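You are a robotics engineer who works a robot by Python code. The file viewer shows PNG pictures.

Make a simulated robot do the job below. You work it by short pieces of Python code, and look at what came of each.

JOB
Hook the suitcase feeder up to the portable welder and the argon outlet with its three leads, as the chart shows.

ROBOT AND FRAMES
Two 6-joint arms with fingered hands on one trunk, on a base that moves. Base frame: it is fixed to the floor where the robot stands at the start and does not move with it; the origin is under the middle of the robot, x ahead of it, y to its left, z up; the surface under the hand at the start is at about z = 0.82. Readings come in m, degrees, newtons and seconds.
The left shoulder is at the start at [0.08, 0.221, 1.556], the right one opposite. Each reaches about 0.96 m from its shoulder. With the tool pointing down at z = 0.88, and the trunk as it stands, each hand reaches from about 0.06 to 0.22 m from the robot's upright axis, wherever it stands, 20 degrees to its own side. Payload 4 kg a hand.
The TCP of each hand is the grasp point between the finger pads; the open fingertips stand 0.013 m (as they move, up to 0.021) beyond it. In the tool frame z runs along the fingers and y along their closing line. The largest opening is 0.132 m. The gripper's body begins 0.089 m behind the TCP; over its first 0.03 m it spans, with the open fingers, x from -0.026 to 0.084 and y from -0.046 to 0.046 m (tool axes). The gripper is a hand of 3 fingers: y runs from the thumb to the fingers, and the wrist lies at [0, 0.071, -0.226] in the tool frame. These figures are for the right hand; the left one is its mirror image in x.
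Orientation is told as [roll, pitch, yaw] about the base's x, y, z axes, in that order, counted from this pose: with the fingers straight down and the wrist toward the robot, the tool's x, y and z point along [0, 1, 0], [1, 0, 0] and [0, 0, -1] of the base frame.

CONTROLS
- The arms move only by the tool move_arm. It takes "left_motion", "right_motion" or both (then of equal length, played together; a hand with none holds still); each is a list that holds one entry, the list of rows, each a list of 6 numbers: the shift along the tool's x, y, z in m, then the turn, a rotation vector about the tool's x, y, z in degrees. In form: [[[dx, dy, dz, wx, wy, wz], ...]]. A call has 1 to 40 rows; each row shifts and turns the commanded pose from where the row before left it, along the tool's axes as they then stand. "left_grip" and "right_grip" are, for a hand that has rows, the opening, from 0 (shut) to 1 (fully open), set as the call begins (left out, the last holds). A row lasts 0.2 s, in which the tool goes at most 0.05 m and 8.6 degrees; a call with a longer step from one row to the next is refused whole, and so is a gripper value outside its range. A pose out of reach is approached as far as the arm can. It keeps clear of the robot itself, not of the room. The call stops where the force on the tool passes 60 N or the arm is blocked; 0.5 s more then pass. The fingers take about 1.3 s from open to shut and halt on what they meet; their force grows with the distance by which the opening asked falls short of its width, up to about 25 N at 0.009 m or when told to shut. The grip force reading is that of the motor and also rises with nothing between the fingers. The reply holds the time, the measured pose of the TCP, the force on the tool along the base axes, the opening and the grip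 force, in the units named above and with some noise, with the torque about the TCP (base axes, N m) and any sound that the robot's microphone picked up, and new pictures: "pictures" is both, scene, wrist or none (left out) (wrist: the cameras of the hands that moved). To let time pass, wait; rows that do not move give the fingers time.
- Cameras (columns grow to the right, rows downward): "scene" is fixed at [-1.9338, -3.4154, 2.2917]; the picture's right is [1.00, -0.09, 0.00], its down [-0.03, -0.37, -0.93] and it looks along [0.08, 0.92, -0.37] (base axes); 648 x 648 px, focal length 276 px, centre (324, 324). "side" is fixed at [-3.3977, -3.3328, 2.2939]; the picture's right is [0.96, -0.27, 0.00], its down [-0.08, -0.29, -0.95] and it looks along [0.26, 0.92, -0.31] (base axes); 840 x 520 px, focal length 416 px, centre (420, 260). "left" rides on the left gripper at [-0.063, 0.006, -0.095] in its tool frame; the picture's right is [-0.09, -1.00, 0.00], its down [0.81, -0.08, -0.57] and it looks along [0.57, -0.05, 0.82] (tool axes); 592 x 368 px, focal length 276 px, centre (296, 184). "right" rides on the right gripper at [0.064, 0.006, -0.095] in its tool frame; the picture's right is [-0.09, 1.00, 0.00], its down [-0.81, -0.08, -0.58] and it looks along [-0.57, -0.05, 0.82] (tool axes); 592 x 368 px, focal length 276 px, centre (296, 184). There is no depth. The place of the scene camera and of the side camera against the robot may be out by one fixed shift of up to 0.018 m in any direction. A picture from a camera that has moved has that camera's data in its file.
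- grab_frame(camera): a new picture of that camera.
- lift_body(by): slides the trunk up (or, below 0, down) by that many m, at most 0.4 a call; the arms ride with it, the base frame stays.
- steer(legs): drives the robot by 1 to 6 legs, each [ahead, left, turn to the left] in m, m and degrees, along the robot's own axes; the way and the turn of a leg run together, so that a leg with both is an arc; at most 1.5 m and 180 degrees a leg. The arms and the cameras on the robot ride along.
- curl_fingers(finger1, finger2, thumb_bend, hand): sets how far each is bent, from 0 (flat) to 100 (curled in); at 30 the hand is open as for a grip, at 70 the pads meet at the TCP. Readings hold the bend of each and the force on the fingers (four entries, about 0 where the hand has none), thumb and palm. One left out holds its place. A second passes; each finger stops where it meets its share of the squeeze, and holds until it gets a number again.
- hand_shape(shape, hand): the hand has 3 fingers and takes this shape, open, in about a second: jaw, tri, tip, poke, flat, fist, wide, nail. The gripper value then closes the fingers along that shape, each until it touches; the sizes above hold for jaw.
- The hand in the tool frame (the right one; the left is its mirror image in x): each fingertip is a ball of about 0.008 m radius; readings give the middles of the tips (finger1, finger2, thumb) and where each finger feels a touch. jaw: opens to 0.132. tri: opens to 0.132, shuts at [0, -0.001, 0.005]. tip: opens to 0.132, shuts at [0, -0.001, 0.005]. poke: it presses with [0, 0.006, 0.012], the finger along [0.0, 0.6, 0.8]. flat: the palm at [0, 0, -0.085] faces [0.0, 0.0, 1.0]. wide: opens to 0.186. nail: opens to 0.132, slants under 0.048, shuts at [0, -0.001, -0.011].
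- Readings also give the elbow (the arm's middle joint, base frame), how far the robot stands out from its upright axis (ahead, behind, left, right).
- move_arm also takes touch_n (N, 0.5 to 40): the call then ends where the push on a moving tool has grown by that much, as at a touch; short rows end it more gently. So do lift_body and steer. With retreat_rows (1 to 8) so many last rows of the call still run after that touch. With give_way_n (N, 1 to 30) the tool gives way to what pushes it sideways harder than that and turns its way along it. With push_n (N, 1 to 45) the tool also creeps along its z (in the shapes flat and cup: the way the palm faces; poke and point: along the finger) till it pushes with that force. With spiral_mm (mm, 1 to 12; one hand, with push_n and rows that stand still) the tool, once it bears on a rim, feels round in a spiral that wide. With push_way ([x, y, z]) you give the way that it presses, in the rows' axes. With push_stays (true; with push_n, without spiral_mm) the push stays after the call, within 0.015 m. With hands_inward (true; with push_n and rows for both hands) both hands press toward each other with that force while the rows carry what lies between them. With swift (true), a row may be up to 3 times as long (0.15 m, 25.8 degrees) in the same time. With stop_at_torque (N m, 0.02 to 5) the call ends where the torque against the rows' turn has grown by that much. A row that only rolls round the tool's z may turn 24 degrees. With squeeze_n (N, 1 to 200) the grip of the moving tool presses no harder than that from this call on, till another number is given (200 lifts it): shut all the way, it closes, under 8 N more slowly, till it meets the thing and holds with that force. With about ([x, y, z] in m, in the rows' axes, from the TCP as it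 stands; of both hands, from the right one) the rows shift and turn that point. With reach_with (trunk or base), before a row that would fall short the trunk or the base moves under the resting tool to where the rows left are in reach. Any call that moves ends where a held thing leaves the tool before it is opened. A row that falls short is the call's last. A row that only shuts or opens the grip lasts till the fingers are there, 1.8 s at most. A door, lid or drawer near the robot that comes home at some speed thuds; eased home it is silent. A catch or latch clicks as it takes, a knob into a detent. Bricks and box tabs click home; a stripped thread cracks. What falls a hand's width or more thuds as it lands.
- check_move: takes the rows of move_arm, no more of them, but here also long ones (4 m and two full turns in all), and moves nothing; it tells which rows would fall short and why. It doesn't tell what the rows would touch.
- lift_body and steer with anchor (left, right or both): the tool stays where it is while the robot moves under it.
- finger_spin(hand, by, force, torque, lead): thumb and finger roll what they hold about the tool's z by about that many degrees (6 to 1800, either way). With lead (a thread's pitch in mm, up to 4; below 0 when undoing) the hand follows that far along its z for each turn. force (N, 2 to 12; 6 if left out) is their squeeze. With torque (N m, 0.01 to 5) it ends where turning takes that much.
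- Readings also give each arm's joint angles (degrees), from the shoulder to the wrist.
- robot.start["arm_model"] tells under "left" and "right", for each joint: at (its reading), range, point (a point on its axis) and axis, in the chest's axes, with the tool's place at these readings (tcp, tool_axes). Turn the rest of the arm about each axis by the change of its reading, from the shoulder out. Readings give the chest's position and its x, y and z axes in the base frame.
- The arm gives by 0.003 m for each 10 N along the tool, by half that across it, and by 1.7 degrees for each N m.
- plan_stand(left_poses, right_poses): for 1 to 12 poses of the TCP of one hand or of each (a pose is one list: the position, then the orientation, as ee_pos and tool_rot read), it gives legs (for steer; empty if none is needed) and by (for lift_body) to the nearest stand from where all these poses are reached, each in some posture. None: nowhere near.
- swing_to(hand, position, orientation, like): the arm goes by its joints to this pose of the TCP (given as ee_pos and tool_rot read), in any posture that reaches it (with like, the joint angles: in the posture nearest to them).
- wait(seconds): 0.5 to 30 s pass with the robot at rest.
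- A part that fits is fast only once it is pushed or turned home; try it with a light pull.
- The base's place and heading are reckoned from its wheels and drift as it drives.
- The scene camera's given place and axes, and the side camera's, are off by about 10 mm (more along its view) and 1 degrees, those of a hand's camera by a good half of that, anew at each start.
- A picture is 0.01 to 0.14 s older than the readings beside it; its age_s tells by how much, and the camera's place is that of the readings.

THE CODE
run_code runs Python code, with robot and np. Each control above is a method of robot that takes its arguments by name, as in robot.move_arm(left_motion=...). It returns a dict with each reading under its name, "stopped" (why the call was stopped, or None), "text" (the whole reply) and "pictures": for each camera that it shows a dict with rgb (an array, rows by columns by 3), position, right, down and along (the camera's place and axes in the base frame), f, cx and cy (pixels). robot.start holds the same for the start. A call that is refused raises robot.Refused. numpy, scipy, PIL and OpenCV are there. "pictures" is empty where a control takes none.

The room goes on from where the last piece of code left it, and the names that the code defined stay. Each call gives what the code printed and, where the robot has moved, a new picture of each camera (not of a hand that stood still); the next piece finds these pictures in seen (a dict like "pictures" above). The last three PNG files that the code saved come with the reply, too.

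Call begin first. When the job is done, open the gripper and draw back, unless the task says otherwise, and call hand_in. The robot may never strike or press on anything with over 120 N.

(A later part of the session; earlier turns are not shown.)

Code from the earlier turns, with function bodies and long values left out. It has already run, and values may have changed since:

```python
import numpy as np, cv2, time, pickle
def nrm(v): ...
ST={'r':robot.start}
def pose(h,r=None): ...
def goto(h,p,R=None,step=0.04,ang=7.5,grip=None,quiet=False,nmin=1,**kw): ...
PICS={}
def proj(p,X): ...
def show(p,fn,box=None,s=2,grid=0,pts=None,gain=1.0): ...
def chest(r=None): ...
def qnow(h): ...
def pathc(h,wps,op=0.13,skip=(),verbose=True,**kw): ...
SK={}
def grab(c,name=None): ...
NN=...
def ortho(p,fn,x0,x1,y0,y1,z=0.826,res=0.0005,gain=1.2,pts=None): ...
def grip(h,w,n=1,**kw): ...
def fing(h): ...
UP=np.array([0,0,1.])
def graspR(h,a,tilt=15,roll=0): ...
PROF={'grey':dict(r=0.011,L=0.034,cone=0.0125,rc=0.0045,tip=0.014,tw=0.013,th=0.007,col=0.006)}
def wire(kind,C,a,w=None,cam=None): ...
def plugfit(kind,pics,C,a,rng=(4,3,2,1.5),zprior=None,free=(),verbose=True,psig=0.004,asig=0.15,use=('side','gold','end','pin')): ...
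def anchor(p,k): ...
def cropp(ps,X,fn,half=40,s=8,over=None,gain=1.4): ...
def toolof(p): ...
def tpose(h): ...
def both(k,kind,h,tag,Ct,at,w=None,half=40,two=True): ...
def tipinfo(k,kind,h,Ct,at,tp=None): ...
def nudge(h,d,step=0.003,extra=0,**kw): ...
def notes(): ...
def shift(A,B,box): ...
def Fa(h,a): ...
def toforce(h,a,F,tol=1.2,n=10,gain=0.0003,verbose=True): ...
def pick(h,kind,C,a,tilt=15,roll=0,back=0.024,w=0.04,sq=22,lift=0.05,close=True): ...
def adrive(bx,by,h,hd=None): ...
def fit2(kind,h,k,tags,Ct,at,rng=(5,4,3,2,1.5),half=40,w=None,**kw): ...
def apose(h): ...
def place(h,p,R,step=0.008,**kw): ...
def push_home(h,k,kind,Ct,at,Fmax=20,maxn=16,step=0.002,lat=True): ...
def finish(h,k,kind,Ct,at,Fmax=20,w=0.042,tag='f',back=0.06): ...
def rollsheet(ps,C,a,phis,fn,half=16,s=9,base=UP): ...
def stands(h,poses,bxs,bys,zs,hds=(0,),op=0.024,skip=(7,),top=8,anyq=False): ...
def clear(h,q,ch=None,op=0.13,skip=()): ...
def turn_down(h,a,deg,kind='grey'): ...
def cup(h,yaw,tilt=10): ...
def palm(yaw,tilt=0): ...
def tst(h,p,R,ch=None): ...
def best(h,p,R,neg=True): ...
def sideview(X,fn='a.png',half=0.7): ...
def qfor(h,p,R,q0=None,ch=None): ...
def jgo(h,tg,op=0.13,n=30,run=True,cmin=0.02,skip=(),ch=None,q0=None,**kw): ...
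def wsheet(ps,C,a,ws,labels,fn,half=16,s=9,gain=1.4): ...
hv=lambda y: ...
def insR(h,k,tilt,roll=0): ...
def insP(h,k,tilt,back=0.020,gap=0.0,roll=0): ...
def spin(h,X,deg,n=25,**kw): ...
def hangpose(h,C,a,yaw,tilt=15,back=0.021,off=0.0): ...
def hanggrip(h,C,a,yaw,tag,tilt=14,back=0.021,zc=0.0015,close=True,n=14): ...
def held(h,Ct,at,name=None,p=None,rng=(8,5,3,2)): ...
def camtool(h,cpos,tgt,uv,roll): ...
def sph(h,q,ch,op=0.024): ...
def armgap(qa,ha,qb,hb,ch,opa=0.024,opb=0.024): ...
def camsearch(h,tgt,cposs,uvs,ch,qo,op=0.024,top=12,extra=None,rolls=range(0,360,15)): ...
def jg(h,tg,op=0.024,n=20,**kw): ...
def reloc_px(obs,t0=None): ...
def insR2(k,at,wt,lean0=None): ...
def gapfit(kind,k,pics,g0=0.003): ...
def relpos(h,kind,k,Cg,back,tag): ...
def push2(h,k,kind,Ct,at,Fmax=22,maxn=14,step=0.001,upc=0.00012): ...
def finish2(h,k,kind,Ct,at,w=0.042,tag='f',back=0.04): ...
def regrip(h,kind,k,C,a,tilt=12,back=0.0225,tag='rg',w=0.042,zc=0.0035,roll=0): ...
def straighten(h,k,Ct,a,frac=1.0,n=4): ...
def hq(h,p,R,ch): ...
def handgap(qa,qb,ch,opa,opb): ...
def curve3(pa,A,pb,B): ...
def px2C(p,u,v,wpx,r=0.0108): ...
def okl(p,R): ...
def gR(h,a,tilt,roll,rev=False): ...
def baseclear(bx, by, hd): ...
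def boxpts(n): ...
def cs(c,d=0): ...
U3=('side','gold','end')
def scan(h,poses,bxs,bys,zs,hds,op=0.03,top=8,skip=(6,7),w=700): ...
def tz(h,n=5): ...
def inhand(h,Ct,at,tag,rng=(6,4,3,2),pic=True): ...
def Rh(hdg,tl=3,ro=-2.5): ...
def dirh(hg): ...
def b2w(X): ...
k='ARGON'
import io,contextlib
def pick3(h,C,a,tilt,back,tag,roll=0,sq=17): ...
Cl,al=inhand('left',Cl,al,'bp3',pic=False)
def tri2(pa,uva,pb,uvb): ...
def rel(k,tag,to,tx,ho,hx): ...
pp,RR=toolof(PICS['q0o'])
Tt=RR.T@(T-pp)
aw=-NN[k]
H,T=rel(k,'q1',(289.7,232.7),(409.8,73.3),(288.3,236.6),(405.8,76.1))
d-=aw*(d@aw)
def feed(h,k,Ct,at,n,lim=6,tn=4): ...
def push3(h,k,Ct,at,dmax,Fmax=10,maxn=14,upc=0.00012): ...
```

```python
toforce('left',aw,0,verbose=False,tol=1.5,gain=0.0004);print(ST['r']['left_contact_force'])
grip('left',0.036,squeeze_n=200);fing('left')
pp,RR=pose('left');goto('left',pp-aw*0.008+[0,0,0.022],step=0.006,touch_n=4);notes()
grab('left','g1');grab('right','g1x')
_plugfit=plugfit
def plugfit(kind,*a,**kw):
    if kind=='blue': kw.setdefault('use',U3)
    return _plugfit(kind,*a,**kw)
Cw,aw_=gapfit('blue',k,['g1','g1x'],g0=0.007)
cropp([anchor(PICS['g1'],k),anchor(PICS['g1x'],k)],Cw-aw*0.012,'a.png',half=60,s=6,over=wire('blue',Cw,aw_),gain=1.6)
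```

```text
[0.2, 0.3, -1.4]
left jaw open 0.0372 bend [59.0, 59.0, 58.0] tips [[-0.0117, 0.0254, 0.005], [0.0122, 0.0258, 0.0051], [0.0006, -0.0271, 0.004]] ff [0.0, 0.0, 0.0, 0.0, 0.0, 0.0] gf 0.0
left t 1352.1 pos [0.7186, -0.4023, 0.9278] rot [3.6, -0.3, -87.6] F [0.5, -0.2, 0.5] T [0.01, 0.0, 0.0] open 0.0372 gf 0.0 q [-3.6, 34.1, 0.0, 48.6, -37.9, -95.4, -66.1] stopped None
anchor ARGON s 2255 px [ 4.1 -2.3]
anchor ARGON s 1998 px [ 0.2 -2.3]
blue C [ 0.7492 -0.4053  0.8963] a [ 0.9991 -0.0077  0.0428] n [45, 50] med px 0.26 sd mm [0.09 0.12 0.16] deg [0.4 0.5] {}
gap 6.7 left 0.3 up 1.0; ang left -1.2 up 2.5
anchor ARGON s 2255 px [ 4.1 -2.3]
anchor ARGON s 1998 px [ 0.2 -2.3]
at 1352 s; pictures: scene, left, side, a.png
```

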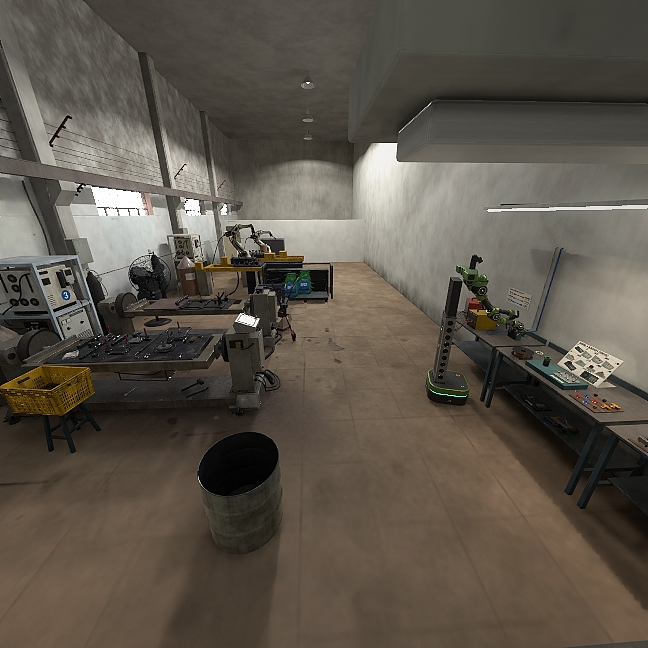

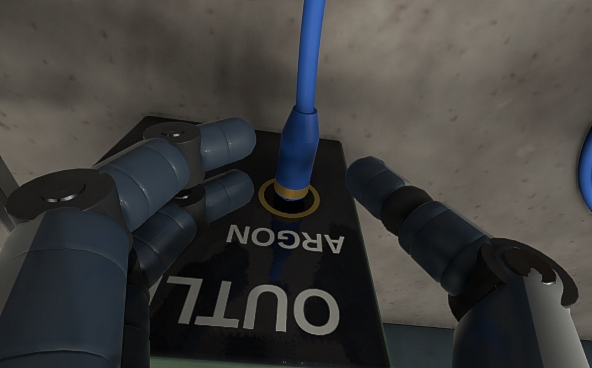

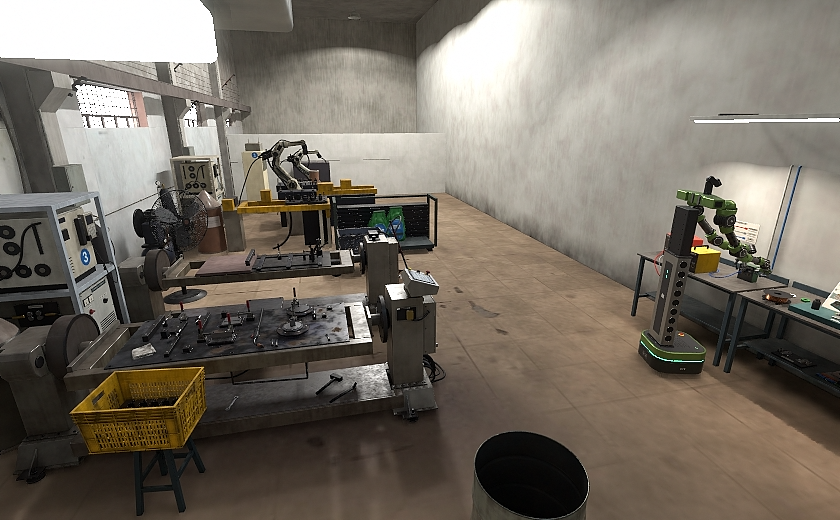

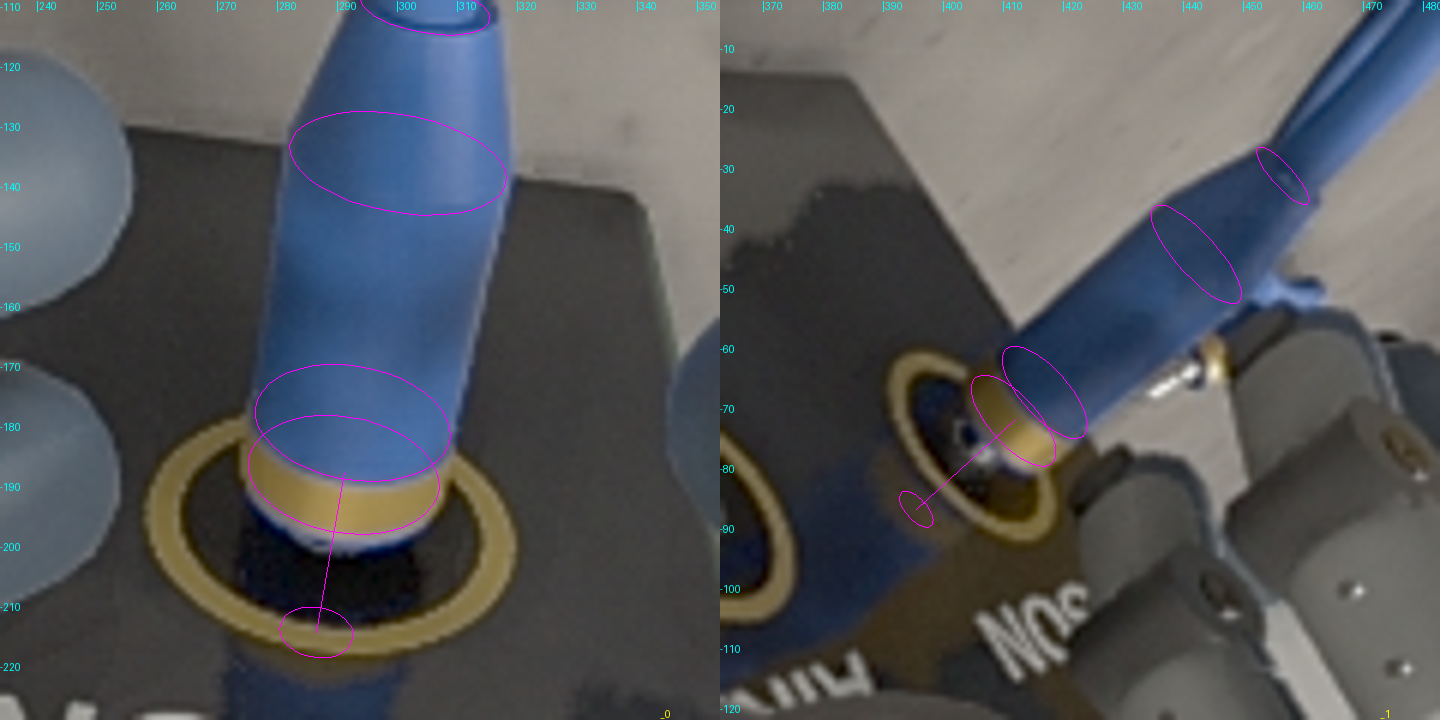

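```python
def regrip3(h,k,tag,gap,tilt=13,back=0.0215,w=0.036,dz=0.0):
    # plug's place from the own camera alone, its height and direction from the socket
    aw=-NN[k];R=graspR(h,aw,tilt,0)
    def find(name):
        p=grab(h,name);C,a=_plugfit('blue',[p],SK[k]-aw*gap,aw,rng=(8,6,4,3,2),use=U3,verbose=False,asig=0.03,zprior=SK[k][2])
        d=nrm(C-p['position']);C=p['position']+d*(SK[k][2]+dz-p['position'][2])/d[2];return C,nrm(a*[1,1,0]),p
    C,a,p=find(tag+'0');print('C-SK',np.round((C-SK[k])*1e3,1))
    tcp=C-a*back-R[:,2]*0.004
    print(pathc(h,[(tcp,R)],w,skip=(7,),verbose=False))
    goto(h,tcp-R[:,2]*0.012,R,step=0.006,ang=3,touch_n=4,quiet=True);place(h,tcp,R,step=0.004,touch_n=4)
    for it in range(2):
        C,a,p=find(tag+'1');pp,RR=toolof(p);e=C-a*back-RR[:,2]*0.004-pp;print('off',np.round(e*1e3,1))
        if np.abs(e).max()<0.0009: break
        nudge(h,np.clip(e,-0.004,0.004)*0.9,step=0.002,extra=3,touch_n=4)
    pp,RR=apose(h)
    grip(h,0.024);grip(h,0.0,squeeze_n=8);tz(h,3);print(ST['r'][h+'_contact_force'])
    return RR.T@(C-pp),RR.T@a
Cl,al=regrip3('left',k,'rg',0.0067);print(Cl,al)
both(k,'blue','left','q4',Cl,al,half=45);fing('left')
```

```text
C-SK [-8.1  2.8  0. ]
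(np.float64(24.53195087424413), 0.01)
off [-1.  -1.7  0.8]
off [-1.4 -1.2  1.2]
touch z [4.1 6.1 5.1] open 0.0154
[-0.8, 0.7, 0.0]
[0.0207 0.0005 0.0097] [0.9744 0.0109 0.2244]
tip: depth 8.8 left 1.3 up -0.2 mm; angle left -0.5 up -0.0 F [-0.8, 0.7, 0.0] T [0.02, 0.0, -0.03]
left jaw open 0.0154 bend [65.0, 65.0, 66.0] tips [[-0.0123, 0.0163, 0.0052], [0.0124, 0.0152, 0.0049], [0.0, -0.0143, 0.0034]] ff [2.9, 2.8, 0.1, 0.0, 6.3, 0.0] gf 7.5
    left_touch [[-0.0094, 0.0098, 0.0043], [0.011, 0.0102, 0.0061], [0.0004, -0.0077, 0.0051]]
at 1361 s; pictures: scene, left, side, a.png, b.png
```

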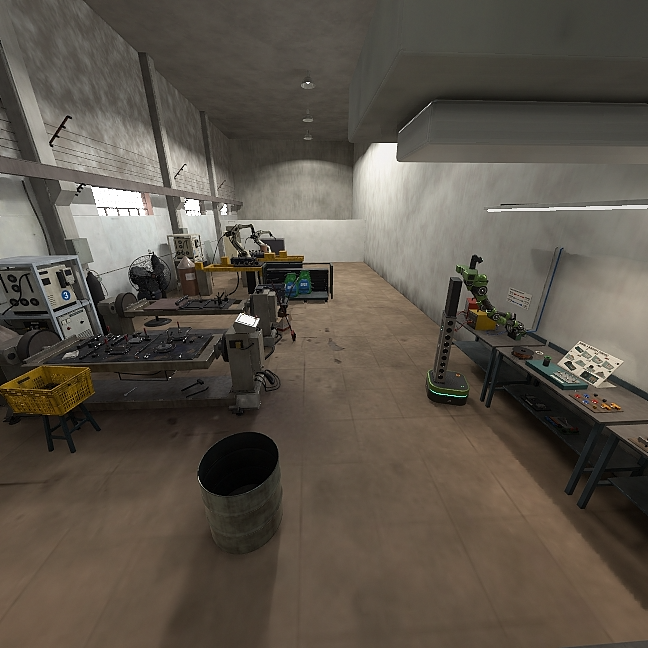

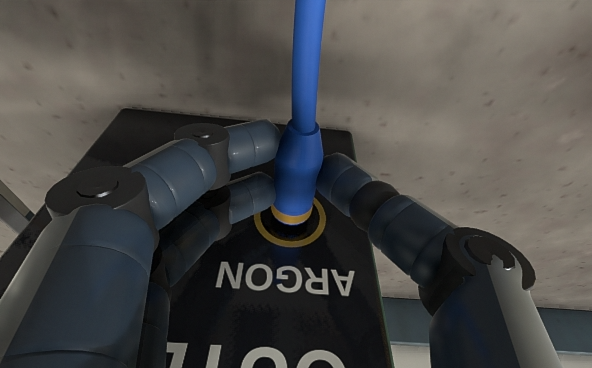

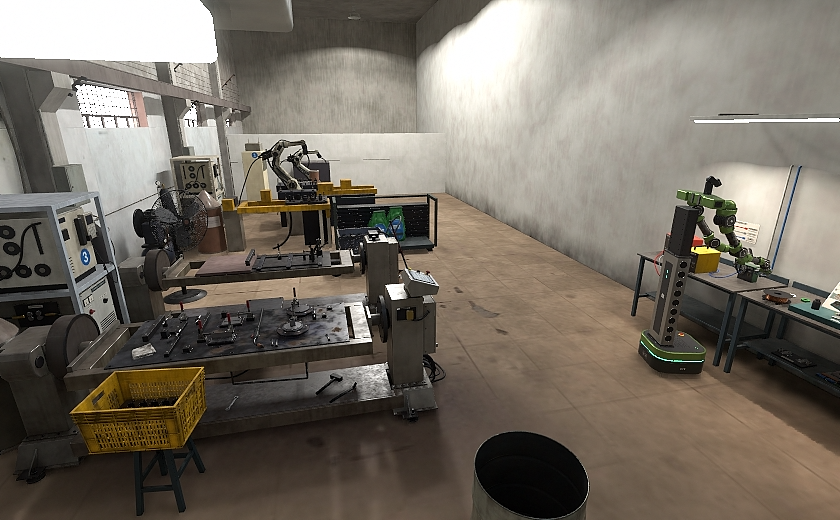

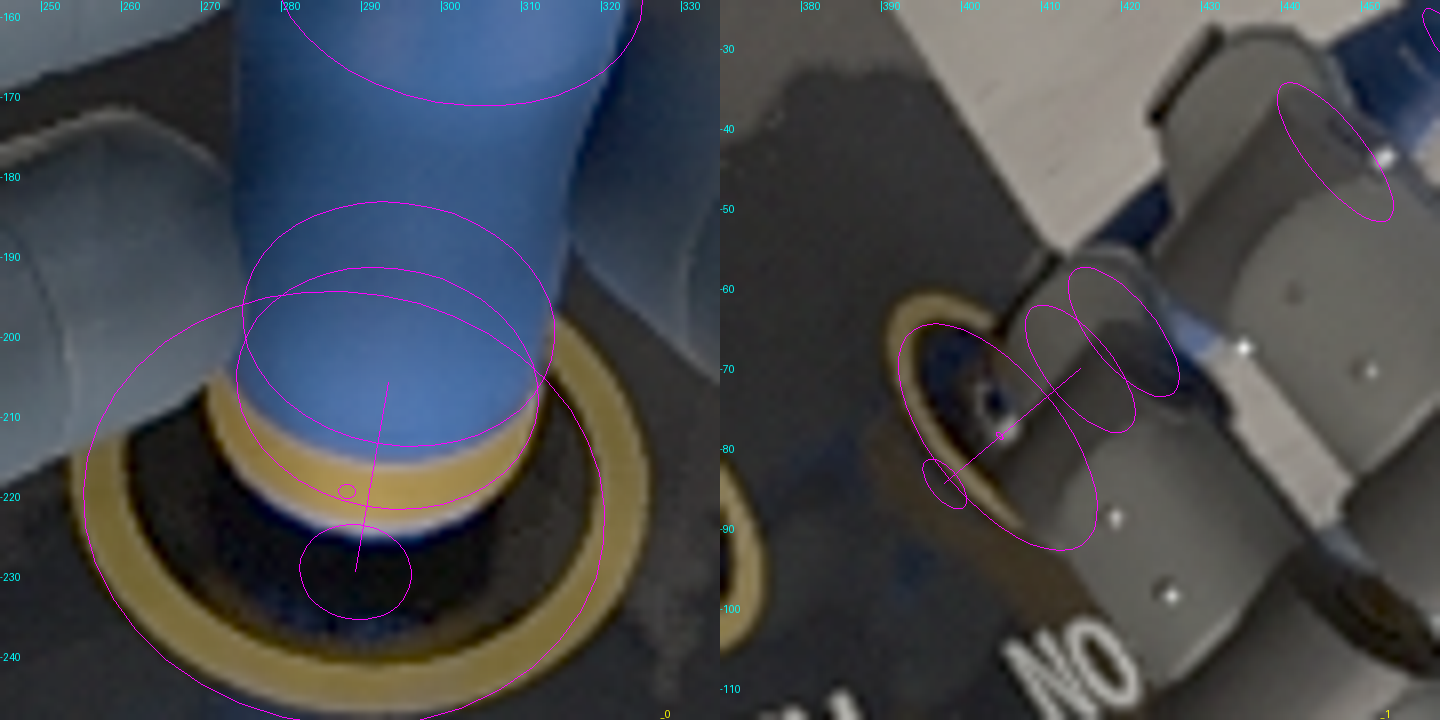

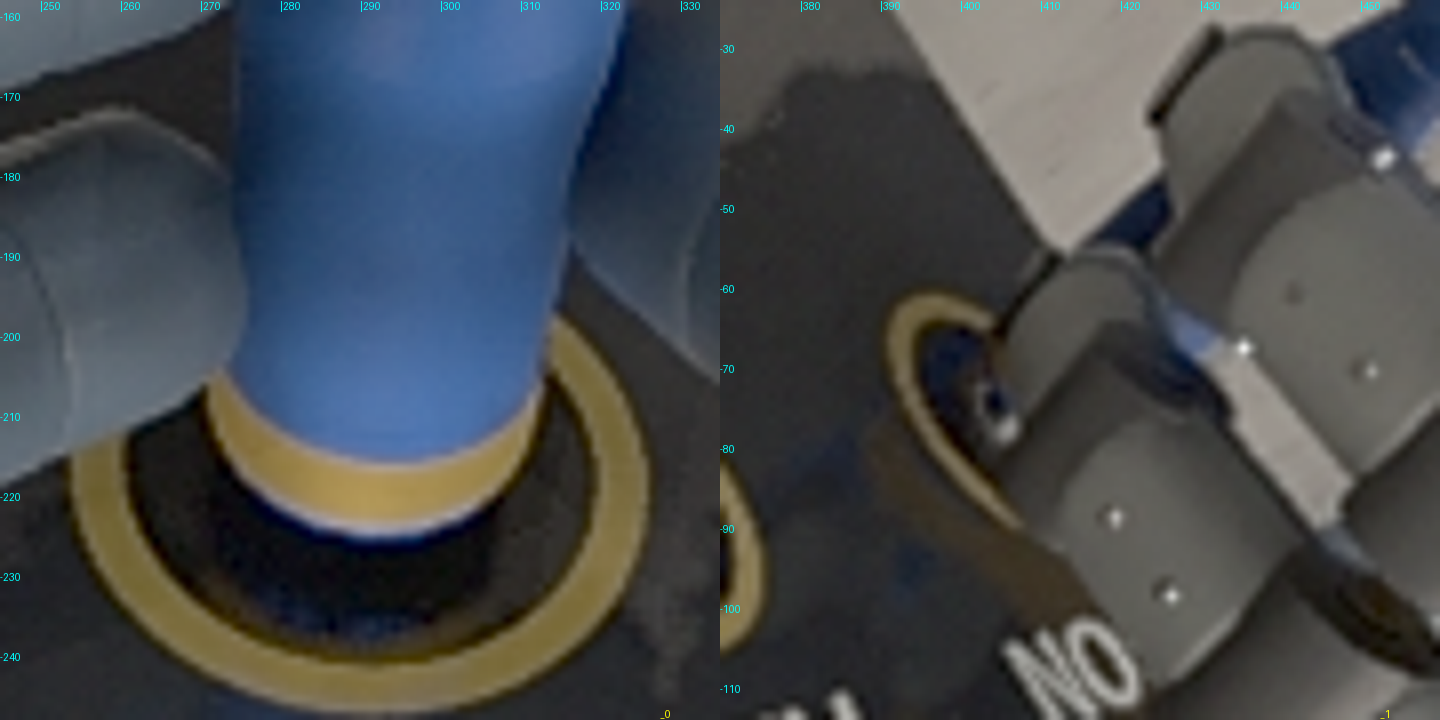

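```python
grip('left',0.0,squeeze_n=25,n=4);tz('left',2)
print(push2('left',k,'blue',Cl,al,Fmax=22,maxn=18,upc=0.00009))
both(k,'blue','left','q5',Cl,al,half=45);fing('left')
```

```text
touch z [3.8 4.9 4. ] open 0.0155
tip: depth 8.9 left 0.6 up -0.3 mm; angle left -0.4 up -0.1 F [-1.2, 2.8, 1.1] T [0.02, -0.03, 0.0]
     Fa 1.2 touch z [0.004, 0.0059, 0.0037] gf 25.3 [11.3, 10.4]
tip: depth 8.9 left 0.6 up -0.1 mm; angle left -0.5 up -0.1 F [-1.9, 1.2, -0.2] T [-0.01, 0.02, -0.02]
     Fa 1.9 touch z [0.0039, 0.0039, 0.004] gf 25.3 [11.5, 10.5]
tip: depth 10.3 left 0.6 up -1.5 mm; angle left -0.6 up -0.1 F [-6.0, 0.7, -0.1] T [0.01, 0.04, -0.02]
     Fa 6.0 touch z [0.0045, 0.0042, 0.0039] gf 25.5 [12.4, 10.8]
tip: depth 10.5 left 0.5 up -2.0 mm; angle left -0.6 up -0.2 F [-8.4, -0.6, 0.7] T [-0.02, -0.02, 0.0]
     Fa 8.4 touch z [0.004, 0.0043, 0.004] gf 25.0 [12.6, 11.3]
tip: depth 10.2 left 1.8 up -0.9 mm; angle left -0.6 up -0.4 F [-10.4, 0.4, 0.5] T [0.02, 0.03, 0.01]
     Fa 10.4 touch z [0.0039, 0.0051, 0.0037] gf 24.4 [12.9, 11.1]
tip: depth 10.5 left 2.2 up -1.0 mm; angle left -0.7 up -0.4 F [-11.7, -0.5, 1.0] T [0.02, 0.0, -0.05]
     Fa 11.7 touch z [0.0037, 0.0054, 0.0041] gf 24.9 [12.9, 12.1]
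tip: depth 10.1 left 2.5 up -1.7 mm; angle left -0.6 up -0.4 F [-12.2, -0.7, 0.0] T [0.0, 0.03, 0.01]
     Fa 12.2 touch z [0.0035, 0.0058, 0.0031] gf 24.8 [13.0, 11.6]
tip: depth 10.5 left 2.0 up -1.0 mm; angle left -0.6 up -0.5 F [-14.1, 0.0, 1.2] T [0.01, 0.06, 0.03]
     Fa 14.1 touch z [0.0039, 0.0051, 0.0044] gf 24.7 [13.2, 11.2]
tip: depth 10.9 left 1.7 up -1.0 mm; angle left -0.6 up -0.5 F [-14.6, 0.8, 0.7] T [0.02, 0.02, 0.03]
     Fa 14.6 touch z [0.0041, 0.0041, 0.0042] gf 25.4 [13.3, 10.9]
tip: depth 12.9 left 0.5 up -1.7 mm; angle left -0.6 up -0.5 F [-14.9, 0.0, 0.0] T [0.02, 0.06, 0.01]
     Fa 14.9 touch z [0.0036, 0.0047, 0.0044] gf 24.8 [13.3, 11.4]
['heard: snap']
tip: depth 14.5 left 1.8 up -0.2 mm; angle left -0.6 up -0.3 F [-11.1, 0.1, 0.1] T [0.01, 0.02, -0.04]
     Fa 11.1 touch z [0.0032, 0.0054, 0.0036] gf 25.2 [12.9, 10.7]
drop
tip: depth 14.5 left 1.8 up -0.2 mm; angle left -0.6 up -0.3 F [-11.1, 0.1, 0.1] T [0.01, 0.02, -0.04]
left jaw open 0.0151 bend [67.0, 67.0, 66.0] tips [[-0.0125, 0.0143, 0.0036], [0.0118, 0.0132, 0.0042], [0.0003, -0.0142, 0.0045]] ff [12.9, 10.7, 0.1, 0.0, 23.6, 0.1] gf 25.2
    left_touch [[-0.0098, 0.0086, 0.0032], [0.0112, 0.0087, 0.0054], [-0.0007, -0.0083, 0.0036]]
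at 1374 s; pictures: scene, left, side, a.png, b.png
```

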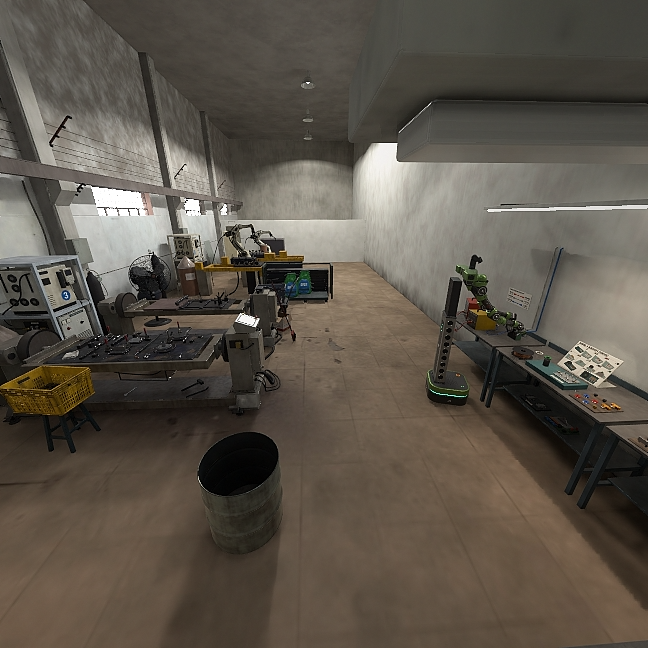

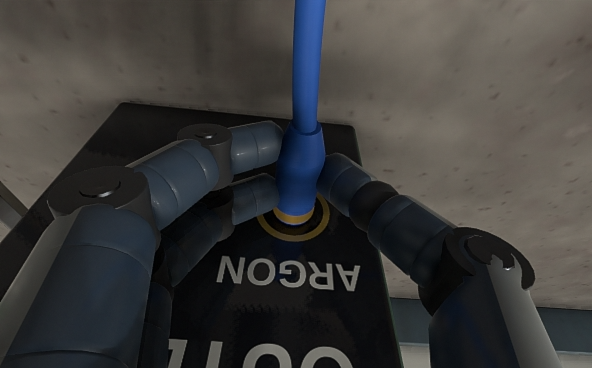

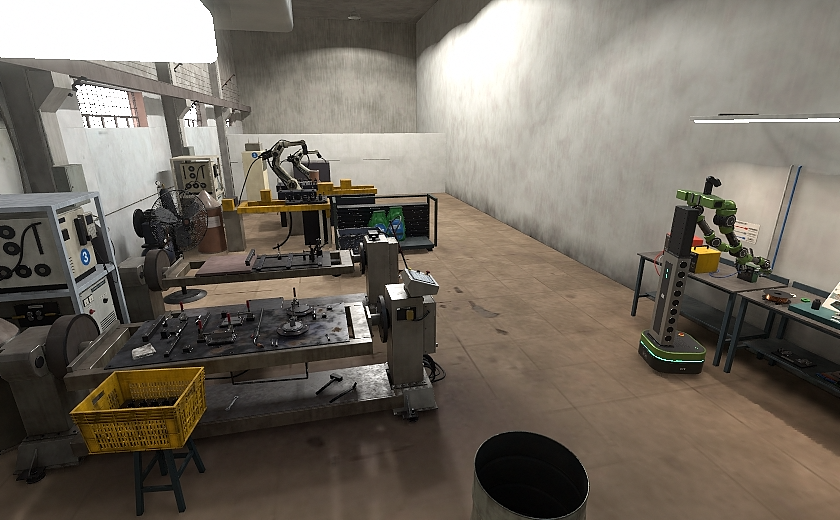

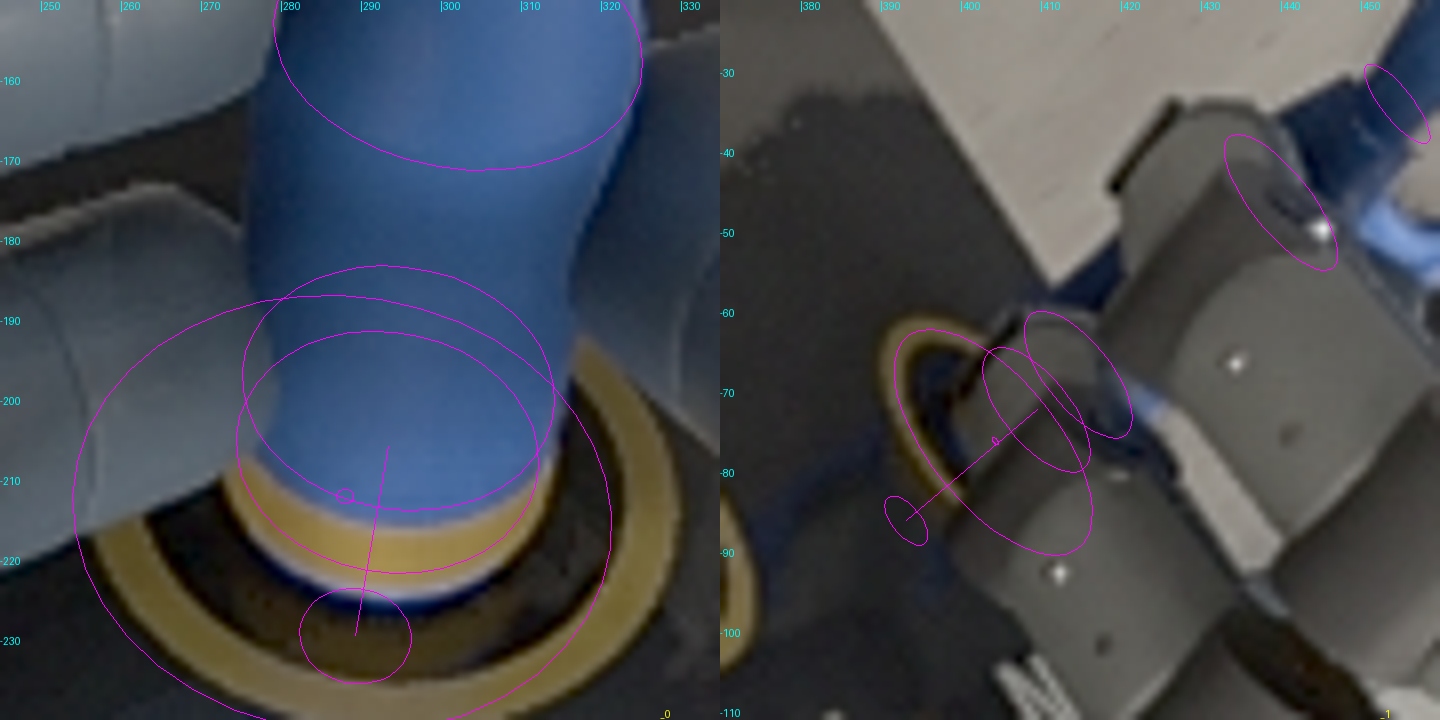

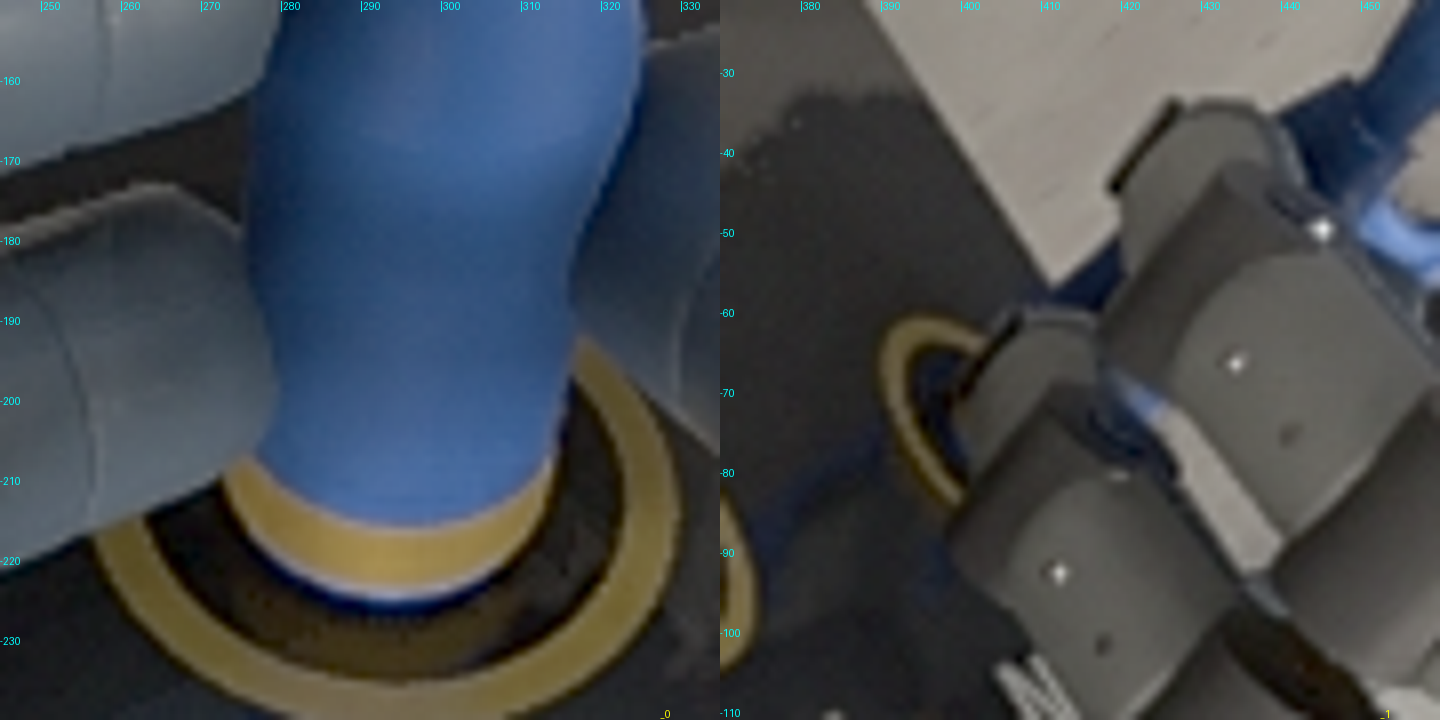

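```python
finish2('left',k,'blue',Cl,al,w=0.036,tag='fa')
Cw,aw_=gapfit('blue',k,['fa','fax'],g0=0.002)
show(PICS['fax'],'b.png',s=2)
```

```text
tip: depth 12.9 left 1.3 up 0.3 mm; angle left -0.6 up 0.0 F [0.3, 0.0, 0.1] T [0.03, 0.05, -0.04]
tip: depth 12.7 left 1.1 up 0.4 mm; angle left -0.5 up 0.1 F [4.1, 1.2, -0.6] T [-0.01, -0.01, 0.01]
tip: depth 13.1 left 1.3 up 0.5 mm; angle left -0.6 up -0.1 F [-2.0, 0.4, -3.2] T [-0.02, 0.04, 0.0]
left jaw open 0.0348 bend [59.0, 59.0, 59.0] tips [[-0.0119, 0.0245, 0.0042], [0.0118, 0.0246, 0.0047], [-0.0002, -0.0272, 0.004]] ff [0.0, 0.0, 0.0, 0.1, 0.1, 0.1] gf 0.0
left t 1391.0 pos [0.7161, -0.4043, 0.9402] rot [13.0, 0.4, -89.2] F [0.2, -0.6, 0.7] T [0.02, -0.02, 0.0] open 0.0348 gf 0.1 q [-5.4, 25.8, 0.0, 63.4, -41.7, -94.0, -64.4] stopped None
anchor ARGON s 2470 px [ 4.  -2.6]
anchor ARGON s 2151 px [ 0.8 -0. ]
blue C [ 0.7531 -0.4053  0.8966] a [ 0.9994  0.0331 -0.0015] n [49, 48] med px 0.29 sd mm [0.12 0.15 0.22] deg [0.5 0.6] {}
gap 2.8 left 0.2 up 1.2; ang left 1.1 up -0.1
at 1391 s; pictures: scene, left, side, a.png, b.png
```

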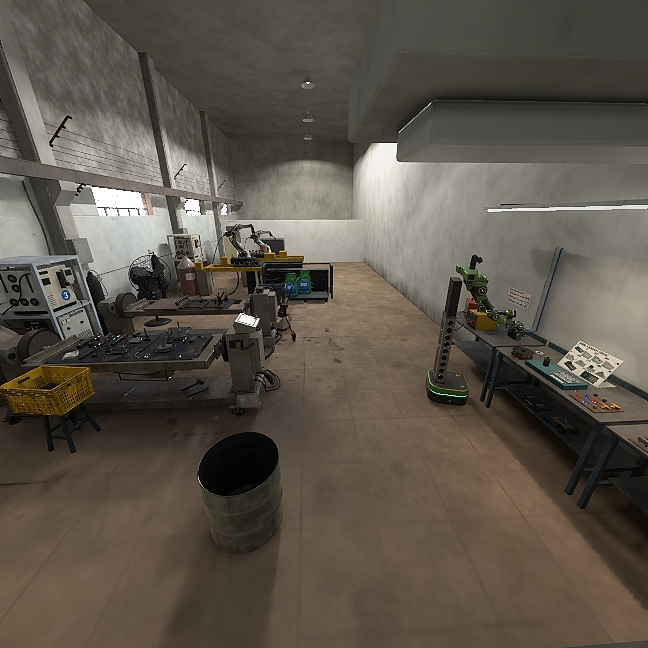

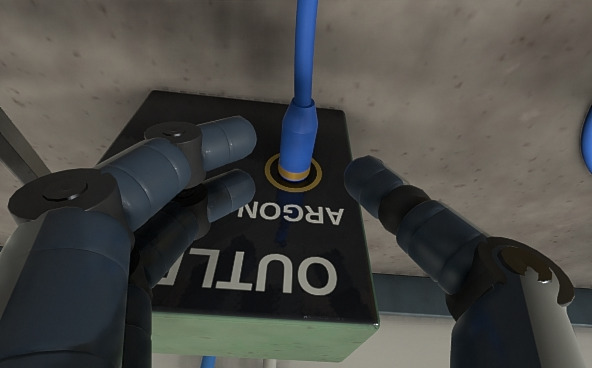

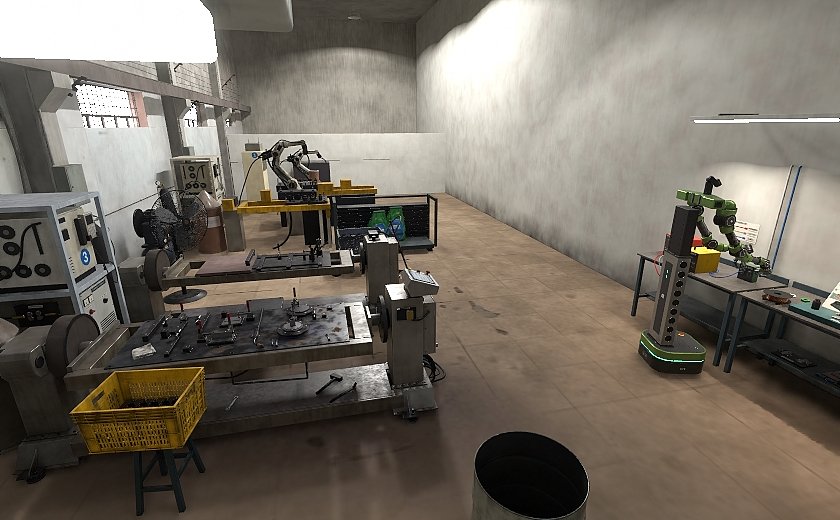

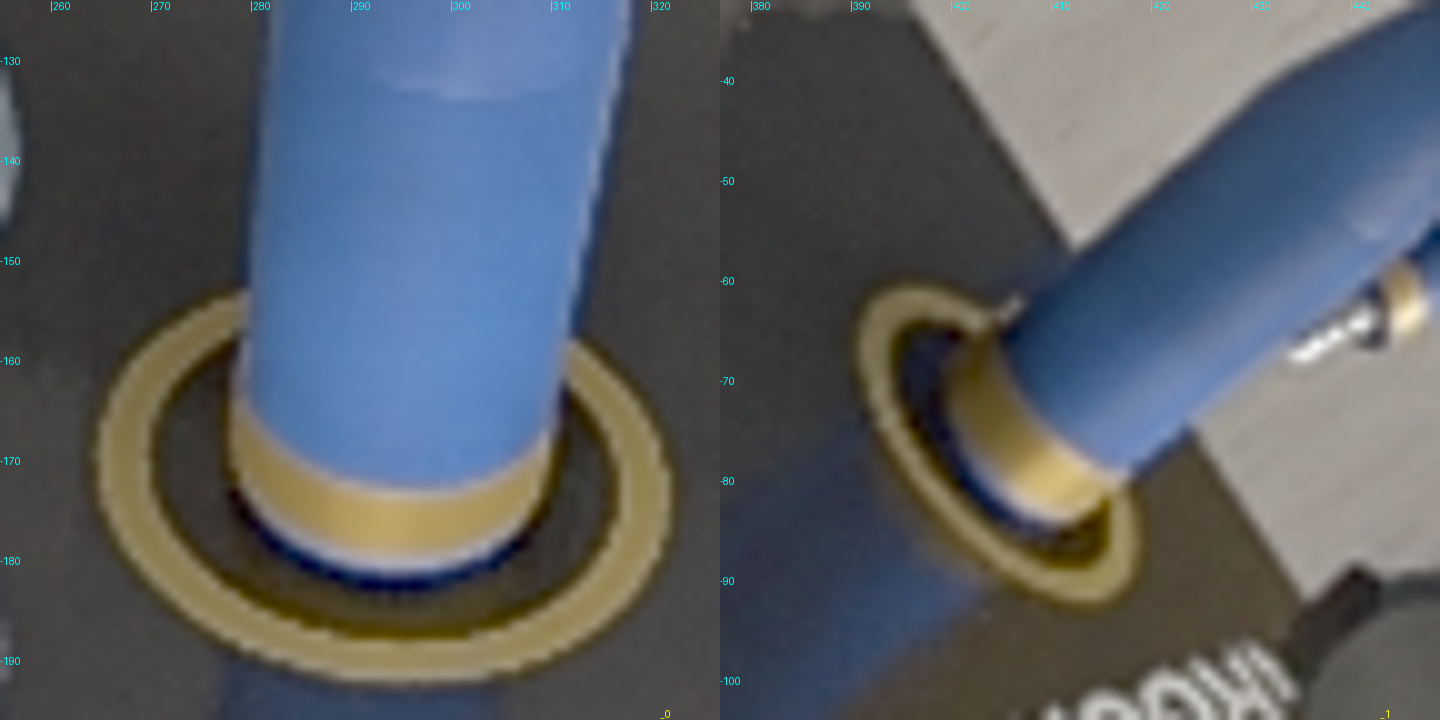

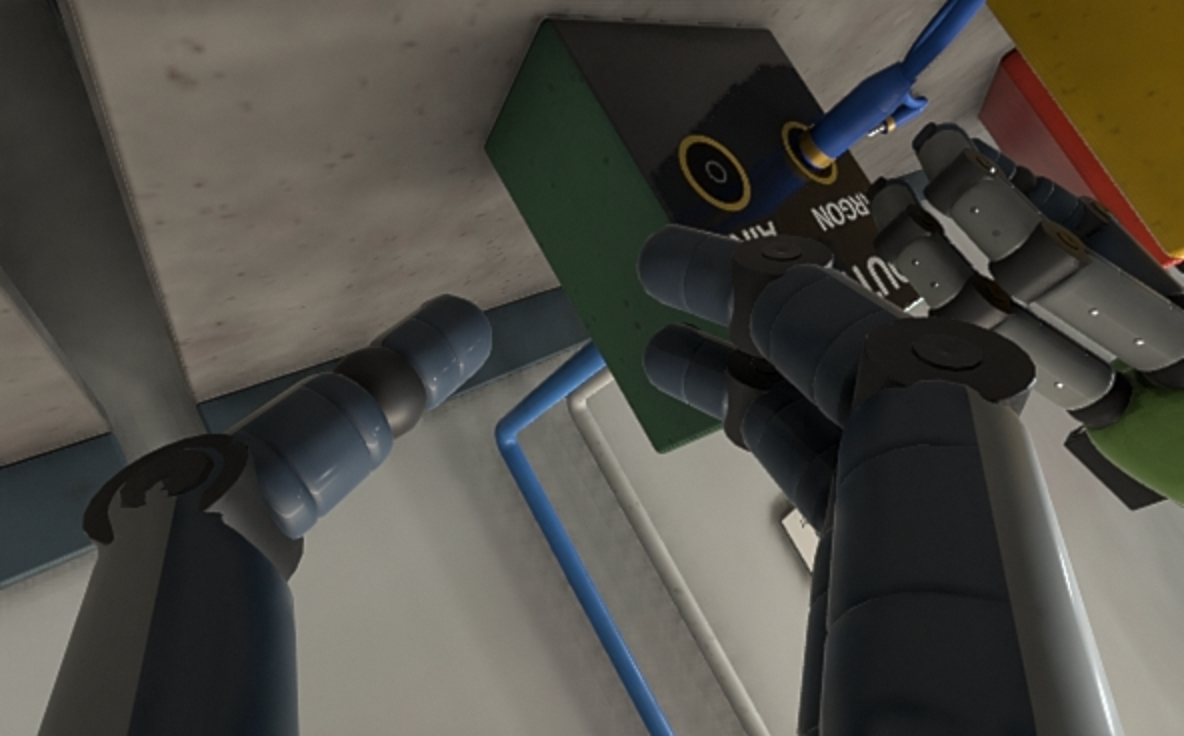

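```python
pp,RR=pose('left');goto('left',pp+[-0.03,0,0.08],step=0.02,touch_n=6,quiet=True)
pp,RR=pose('right');goto('right',pp+[-0.08,-0.04,0.10],step=0.03,touch_n=6);notes()
with contextlib.redirect_stdout(io.StringIO()):
    out=camsearch('left',np.array([0.76,-0.17,0.83]),[(0.68,-0.25,1.33),(0.72,-0.27,1.3),(0.66,-0.3,1.35)],[(296,90),(296,60)],chest(),[qnow('right')],op=0.036,top=0,rolls=range(0,360,20))
o2=[t for t in out if t[6][6]<0]
for i,t in enumerate(o2[:6]): print(i,t[:7],np.round(t[7],2))
jg('left',[np.array(o2[0][6],float)],op=0.036,n=20)
grip('left',0.08)
p=grab('left','bq1');show(p,'a.png',s=2)
ortho(p,'b.png',0.40,1.06,-0.55,0.2,z=0.8307,res=0.0007)
```

```text
right t 1401.7 pos [0.6523, -0.6335, 1.0396] rot [-48.7, -24.9, 127.4] F [0.1, -0.5, 0.7] T [0.03, 0.0, -0.01] open 0.0328 gf 0.0 q [-12.5, 14.8, 0.0, 87.1, 6.4, -59.0, -104.4] stopped None
0 (np.float64(17.1), (0.72, -0.27, 1.3), (296, 60), 280, (0.102, 'column', 'upper'), np.float64(0.275), [5, 41, 0, 80, -52, -98, -139]) [ 0.76 -0.27  1.21]
1 (np.float64(15.7), (0.72, -0.27, 1.3), (296, 60), 300, (0.102, 'column', 'upper'), np.float64(0.269), [4, 35, 0, 89, -44, -91, -156]) [ 0.75 -0.28  1.2 ]
2 (np.float64(15.3), (0.72, -0.27, 1.3), (296, 90), 280, (0.102, 'column', 'upper'), np.float64(0.273), [5, 42, 0, 76, -54, -100, -141]) [ 0.76 -0.26  1.2 ]
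3 (np.float64(15.1), (0.66, -0.3, 1.35), (296, 60), 280, (0.102, 'column', 'upper'), np.float64(0.248), [-1, 32, 0, 103, -52, -98, -157]) [ 0.71 -0.31  1.26]
4 (np.float64(14.7), (0.68, -0.25, 1.33), (296, 60), 260, (0.102, 'column', 'upper'), np.float64(0.287), [6, 35, 0, 96, -49, -100, -147]) [ 0.73 -0.26  1.24]
5 (np.float64(14.0), (0.72, -0.27, 1.3), (296, 90), 300, (0.102, 'column', 'upper'), np.float64(0.264), [3, 36, 0, 86, -48, -92, -158]) [ 0.75 -0.27  1.2 ]
left end q [   5   41    0   80  -52  -98 -139] margin 8 clear (0.072, 'grn', 'tip') step 0.024 ang 4.3
left t 1406.3 pos [0.7665, -0.2678, 1.2128] rot [-12.8, 11.9, -127.1] F [-0.2, -0.2, 0.1] T [0.0, -0.03, -0.02] open 0.0349 gf 0.0 q [5.2, 40.6, 0.0, 81.7, -51.7, -98.7, -139.5] stopped None
at 1407 s; pictures: scene, right, left, side, a.png, b.png
```

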